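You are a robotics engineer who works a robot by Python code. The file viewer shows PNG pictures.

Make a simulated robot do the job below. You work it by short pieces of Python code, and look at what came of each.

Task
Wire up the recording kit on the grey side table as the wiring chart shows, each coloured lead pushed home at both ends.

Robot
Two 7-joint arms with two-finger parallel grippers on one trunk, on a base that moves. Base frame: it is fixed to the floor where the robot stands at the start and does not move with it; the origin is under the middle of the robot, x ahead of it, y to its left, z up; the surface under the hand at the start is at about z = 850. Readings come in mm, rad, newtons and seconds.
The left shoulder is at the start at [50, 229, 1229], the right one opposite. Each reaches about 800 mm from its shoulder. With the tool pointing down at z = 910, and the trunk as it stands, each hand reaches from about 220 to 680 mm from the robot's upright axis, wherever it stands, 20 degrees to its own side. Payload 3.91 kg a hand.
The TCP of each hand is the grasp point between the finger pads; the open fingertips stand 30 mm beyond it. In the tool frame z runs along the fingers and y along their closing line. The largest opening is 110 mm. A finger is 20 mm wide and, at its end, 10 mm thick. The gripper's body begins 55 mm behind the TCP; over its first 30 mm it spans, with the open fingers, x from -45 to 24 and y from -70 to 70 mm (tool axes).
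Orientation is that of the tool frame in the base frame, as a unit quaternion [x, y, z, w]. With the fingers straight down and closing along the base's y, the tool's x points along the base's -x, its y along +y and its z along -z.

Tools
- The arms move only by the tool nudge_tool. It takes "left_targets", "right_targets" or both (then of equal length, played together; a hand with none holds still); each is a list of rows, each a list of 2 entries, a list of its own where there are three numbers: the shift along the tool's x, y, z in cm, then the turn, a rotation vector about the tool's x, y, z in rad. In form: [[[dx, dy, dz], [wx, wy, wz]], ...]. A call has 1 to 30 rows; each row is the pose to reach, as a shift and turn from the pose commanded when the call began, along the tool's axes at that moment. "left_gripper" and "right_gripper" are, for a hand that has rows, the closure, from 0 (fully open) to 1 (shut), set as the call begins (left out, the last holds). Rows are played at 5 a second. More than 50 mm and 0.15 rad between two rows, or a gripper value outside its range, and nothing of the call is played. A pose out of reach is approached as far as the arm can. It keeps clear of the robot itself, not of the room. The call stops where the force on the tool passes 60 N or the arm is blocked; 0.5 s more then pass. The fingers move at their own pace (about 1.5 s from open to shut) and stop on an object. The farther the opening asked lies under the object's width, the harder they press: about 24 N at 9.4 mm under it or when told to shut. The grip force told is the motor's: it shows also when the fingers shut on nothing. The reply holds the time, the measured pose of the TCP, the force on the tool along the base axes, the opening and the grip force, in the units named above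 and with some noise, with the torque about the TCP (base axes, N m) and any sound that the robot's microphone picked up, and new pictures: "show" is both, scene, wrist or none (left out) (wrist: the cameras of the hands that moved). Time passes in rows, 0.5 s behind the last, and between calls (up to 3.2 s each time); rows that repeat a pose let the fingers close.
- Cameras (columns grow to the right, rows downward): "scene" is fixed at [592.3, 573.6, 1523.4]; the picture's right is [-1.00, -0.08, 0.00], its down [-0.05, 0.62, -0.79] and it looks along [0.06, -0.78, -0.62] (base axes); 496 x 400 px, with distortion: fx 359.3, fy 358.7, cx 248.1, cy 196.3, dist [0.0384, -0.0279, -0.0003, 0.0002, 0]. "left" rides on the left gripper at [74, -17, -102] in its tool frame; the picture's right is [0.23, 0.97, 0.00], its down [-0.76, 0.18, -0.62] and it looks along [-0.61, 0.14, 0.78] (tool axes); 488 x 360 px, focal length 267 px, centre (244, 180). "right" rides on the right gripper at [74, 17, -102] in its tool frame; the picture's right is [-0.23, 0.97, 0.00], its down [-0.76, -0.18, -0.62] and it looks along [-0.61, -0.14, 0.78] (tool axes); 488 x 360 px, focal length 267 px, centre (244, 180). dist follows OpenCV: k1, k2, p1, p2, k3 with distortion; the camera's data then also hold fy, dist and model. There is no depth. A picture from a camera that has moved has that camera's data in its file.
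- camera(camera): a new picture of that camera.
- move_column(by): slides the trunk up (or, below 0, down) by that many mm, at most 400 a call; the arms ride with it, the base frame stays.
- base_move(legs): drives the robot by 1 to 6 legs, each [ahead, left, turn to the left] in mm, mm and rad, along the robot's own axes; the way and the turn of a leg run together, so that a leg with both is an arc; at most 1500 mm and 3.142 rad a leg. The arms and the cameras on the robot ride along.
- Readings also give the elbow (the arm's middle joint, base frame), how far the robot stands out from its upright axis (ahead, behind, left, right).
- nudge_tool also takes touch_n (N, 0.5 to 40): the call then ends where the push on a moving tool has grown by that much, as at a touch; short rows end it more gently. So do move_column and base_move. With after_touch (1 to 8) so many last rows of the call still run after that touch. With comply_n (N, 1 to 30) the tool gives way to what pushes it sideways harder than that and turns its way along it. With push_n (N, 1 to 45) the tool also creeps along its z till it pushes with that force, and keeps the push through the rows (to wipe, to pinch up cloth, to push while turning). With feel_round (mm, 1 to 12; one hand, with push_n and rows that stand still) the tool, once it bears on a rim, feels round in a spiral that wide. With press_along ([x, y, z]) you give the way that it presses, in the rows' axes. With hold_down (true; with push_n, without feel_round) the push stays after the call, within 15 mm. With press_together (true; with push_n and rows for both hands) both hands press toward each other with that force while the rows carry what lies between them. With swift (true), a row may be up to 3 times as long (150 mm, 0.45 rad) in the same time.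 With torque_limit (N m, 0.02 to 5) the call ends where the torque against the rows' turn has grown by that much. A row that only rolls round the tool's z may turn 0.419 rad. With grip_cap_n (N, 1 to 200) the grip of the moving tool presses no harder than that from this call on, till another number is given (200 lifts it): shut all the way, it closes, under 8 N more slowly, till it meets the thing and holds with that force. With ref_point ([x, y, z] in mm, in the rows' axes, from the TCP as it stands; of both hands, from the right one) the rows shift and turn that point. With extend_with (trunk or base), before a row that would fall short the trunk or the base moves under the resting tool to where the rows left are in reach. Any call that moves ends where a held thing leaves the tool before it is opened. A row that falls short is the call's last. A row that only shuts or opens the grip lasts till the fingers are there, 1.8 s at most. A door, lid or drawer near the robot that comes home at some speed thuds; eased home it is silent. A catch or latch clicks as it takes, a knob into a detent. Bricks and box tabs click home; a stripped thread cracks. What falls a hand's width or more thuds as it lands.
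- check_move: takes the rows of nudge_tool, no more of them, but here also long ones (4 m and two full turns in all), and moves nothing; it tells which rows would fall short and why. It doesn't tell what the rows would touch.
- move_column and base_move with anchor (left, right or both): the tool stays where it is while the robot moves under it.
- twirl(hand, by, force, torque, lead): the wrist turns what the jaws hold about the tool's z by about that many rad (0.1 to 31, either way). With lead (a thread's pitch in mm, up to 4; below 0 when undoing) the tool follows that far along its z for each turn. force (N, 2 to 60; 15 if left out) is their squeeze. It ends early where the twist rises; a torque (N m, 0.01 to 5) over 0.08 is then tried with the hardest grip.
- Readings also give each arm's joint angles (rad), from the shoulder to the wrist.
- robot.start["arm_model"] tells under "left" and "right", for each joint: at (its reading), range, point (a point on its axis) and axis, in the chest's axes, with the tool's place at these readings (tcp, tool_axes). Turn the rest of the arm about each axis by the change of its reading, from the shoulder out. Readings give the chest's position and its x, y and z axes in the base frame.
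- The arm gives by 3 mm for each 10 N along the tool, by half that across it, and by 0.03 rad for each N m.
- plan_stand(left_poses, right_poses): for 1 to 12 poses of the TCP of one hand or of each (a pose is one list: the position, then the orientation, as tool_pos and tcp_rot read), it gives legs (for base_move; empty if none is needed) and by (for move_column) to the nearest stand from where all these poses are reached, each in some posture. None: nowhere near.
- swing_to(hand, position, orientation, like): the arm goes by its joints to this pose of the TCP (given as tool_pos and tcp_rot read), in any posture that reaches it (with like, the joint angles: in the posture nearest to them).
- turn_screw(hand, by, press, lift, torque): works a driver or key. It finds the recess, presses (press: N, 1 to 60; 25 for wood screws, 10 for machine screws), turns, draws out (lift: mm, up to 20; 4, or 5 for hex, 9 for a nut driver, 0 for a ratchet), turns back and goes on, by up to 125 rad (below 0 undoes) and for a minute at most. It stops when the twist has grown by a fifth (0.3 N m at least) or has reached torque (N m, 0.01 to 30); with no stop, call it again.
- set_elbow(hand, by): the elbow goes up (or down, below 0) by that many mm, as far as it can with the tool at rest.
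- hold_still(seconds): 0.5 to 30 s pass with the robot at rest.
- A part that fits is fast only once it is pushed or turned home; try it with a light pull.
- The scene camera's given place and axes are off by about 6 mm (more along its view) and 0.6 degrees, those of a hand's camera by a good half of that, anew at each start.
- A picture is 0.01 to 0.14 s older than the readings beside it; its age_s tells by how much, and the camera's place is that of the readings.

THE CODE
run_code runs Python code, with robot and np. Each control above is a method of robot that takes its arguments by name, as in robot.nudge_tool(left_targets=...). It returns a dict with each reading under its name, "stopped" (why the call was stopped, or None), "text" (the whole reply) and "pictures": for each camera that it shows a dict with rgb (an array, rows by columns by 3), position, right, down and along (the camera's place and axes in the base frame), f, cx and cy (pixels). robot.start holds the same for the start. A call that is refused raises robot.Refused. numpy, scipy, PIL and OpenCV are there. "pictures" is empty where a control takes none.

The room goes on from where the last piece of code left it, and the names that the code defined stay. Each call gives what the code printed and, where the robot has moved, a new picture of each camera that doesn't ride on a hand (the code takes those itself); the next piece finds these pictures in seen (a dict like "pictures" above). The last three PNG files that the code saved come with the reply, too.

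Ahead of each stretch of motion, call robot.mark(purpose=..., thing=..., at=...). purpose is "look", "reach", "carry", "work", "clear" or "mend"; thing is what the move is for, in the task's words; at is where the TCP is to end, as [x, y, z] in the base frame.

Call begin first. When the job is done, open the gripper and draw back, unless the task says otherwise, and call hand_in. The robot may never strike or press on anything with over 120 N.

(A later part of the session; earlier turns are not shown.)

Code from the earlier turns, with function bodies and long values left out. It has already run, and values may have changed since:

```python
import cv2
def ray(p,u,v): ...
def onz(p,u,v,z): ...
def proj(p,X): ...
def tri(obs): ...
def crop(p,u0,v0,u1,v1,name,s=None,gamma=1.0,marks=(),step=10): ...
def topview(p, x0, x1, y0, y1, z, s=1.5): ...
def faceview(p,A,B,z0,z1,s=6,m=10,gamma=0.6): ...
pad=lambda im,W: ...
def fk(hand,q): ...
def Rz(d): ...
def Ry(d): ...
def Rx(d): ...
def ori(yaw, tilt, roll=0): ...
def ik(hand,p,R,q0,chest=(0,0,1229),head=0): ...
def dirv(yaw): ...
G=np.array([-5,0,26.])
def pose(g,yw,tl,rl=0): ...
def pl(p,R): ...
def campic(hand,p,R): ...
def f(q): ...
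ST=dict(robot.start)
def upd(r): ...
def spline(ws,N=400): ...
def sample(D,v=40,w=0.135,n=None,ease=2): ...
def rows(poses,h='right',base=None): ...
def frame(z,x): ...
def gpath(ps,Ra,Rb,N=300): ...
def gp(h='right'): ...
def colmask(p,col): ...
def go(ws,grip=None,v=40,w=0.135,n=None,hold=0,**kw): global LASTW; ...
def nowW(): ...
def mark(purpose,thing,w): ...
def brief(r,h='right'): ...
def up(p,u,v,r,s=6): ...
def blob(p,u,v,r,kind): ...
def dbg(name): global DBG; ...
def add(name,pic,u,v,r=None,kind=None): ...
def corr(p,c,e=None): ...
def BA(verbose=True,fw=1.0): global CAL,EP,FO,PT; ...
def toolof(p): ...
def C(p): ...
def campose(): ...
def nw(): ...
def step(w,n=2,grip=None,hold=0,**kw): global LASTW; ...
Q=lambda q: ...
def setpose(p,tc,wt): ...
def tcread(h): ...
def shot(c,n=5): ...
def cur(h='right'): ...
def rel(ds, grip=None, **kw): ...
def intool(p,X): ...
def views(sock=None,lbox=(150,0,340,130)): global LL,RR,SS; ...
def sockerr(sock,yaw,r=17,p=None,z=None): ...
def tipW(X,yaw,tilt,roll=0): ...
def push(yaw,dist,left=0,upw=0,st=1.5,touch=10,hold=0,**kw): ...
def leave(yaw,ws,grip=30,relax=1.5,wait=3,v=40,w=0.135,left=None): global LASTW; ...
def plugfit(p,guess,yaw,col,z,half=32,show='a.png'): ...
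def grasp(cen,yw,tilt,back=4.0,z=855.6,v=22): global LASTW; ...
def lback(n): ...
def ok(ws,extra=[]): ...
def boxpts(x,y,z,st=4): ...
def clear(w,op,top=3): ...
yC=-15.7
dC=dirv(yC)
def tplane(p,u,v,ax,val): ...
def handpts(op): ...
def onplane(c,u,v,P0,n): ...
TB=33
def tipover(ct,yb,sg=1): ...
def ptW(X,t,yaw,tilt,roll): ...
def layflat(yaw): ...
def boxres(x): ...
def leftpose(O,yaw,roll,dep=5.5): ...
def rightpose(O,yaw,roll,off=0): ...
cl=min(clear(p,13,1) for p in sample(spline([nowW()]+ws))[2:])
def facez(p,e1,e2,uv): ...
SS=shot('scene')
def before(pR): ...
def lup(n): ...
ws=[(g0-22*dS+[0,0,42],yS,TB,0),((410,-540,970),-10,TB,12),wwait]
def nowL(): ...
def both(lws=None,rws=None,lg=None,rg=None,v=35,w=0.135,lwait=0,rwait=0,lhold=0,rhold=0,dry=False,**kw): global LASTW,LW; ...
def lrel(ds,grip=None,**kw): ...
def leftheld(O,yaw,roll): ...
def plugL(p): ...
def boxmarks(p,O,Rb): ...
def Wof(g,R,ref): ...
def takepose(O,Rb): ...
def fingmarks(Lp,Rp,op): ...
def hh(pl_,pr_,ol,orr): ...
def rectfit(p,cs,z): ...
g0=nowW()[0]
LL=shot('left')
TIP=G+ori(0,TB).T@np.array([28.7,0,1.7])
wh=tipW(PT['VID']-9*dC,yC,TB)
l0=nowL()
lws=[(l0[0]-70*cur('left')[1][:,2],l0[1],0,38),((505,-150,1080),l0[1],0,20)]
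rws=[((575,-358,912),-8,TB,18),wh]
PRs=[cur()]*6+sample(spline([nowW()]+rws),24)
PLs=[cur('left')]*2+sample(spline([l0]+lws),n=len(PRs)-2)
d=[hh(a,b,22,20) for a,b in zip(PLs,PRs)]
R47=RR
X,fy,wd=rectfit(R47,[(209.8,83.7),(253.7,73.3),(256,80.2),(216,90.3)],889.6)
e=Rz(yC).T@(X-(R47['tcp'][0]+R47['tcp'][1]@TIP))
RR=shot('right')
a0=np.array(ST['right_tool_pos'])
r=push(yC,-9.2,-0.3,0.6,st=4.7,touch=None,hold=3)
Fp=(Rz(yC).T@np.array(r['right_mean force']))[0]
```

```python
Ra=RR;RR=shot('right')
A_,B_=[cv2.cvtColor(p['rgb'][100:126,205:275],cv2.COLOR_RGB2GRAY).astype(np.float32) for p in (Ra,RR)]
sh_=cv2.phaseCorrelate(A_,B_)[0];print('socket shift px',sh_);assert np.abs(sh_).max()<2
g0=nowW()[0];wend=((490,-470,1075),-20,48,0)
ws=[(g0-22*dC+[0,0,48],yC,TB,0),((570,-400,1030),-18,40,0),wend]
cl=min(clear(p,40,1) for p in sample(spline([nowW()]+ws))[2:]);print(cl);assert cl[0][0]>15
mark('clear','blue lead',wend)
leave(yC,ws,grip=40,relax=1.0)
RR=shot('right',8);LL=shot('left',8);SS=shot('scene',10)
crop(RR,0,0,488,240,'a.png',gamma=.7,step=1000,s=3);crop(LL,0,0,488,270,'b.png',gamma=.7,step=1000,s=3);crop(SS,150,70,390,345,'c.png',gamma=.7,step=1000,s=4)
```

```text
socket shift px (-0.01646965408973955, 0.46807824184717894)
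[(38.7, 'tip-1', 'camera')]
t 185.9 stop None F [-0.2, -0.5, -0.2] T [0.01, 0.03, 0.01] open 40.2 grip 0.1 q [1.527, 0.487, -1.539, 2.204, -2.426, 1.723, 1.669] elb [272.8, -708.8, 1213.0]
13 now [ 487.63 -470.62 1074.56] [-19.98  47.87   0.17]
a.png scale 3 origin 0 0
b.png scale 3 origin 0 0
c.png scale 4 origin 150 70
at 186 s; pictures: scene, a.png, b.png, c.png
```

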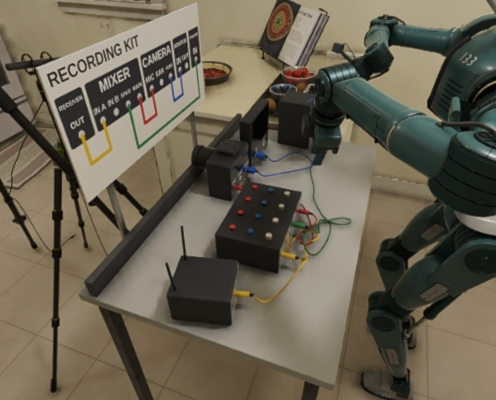

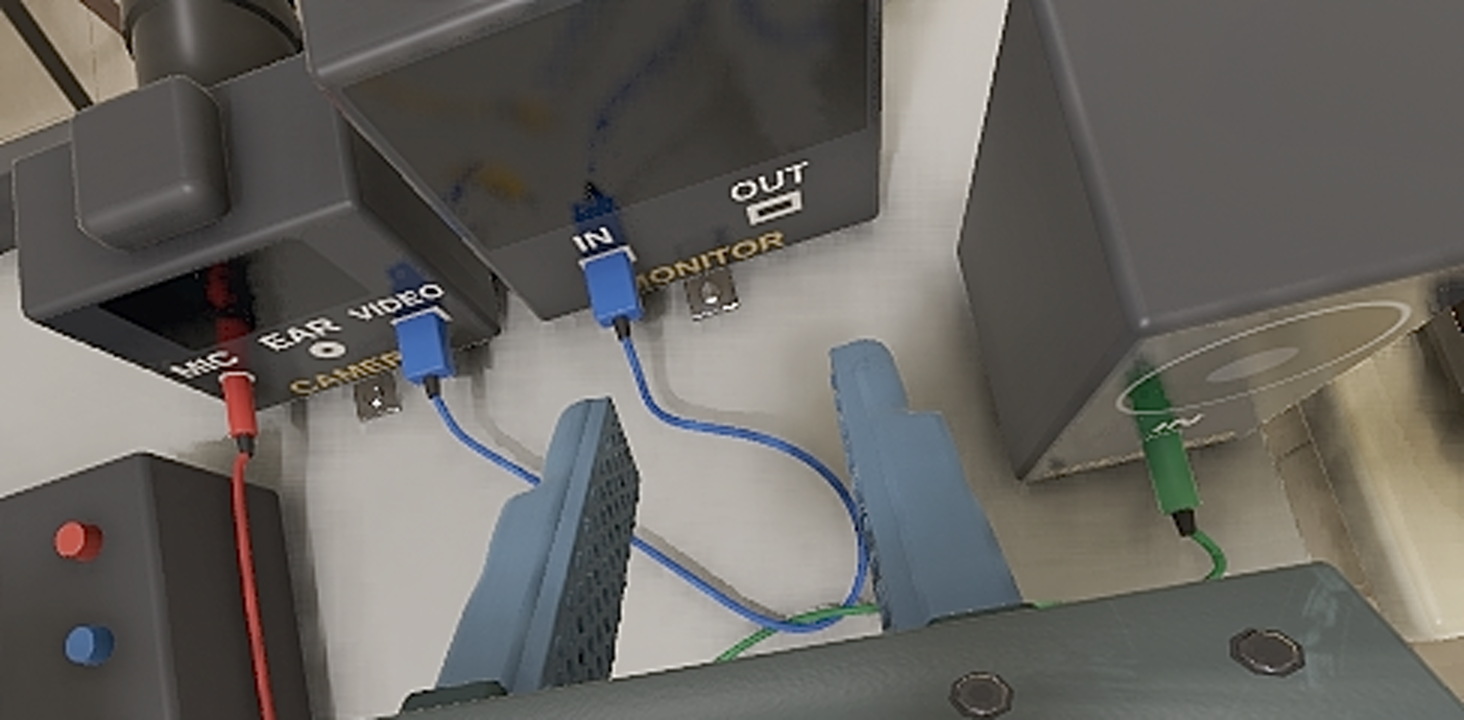

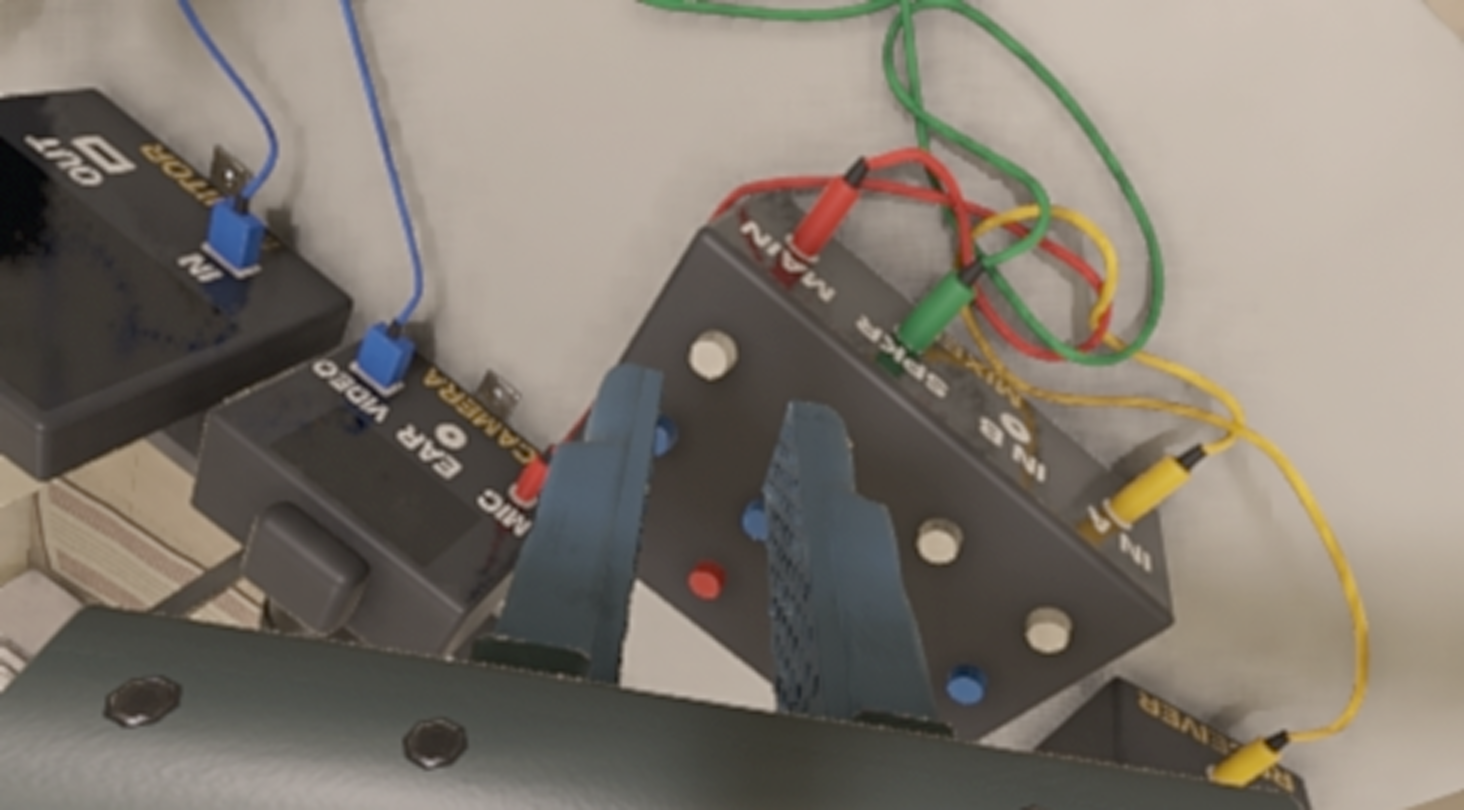

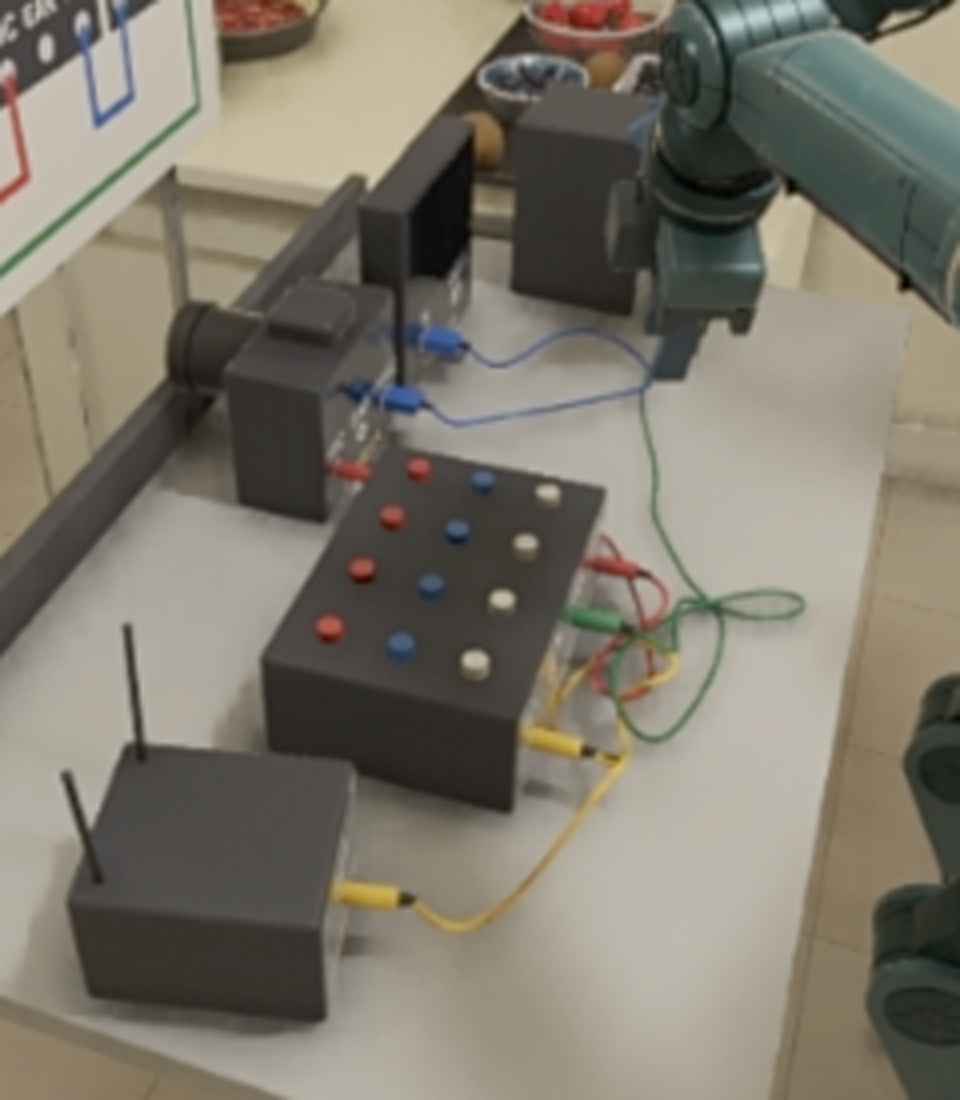

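Request:
hand_in()

```text
Handed in.
```

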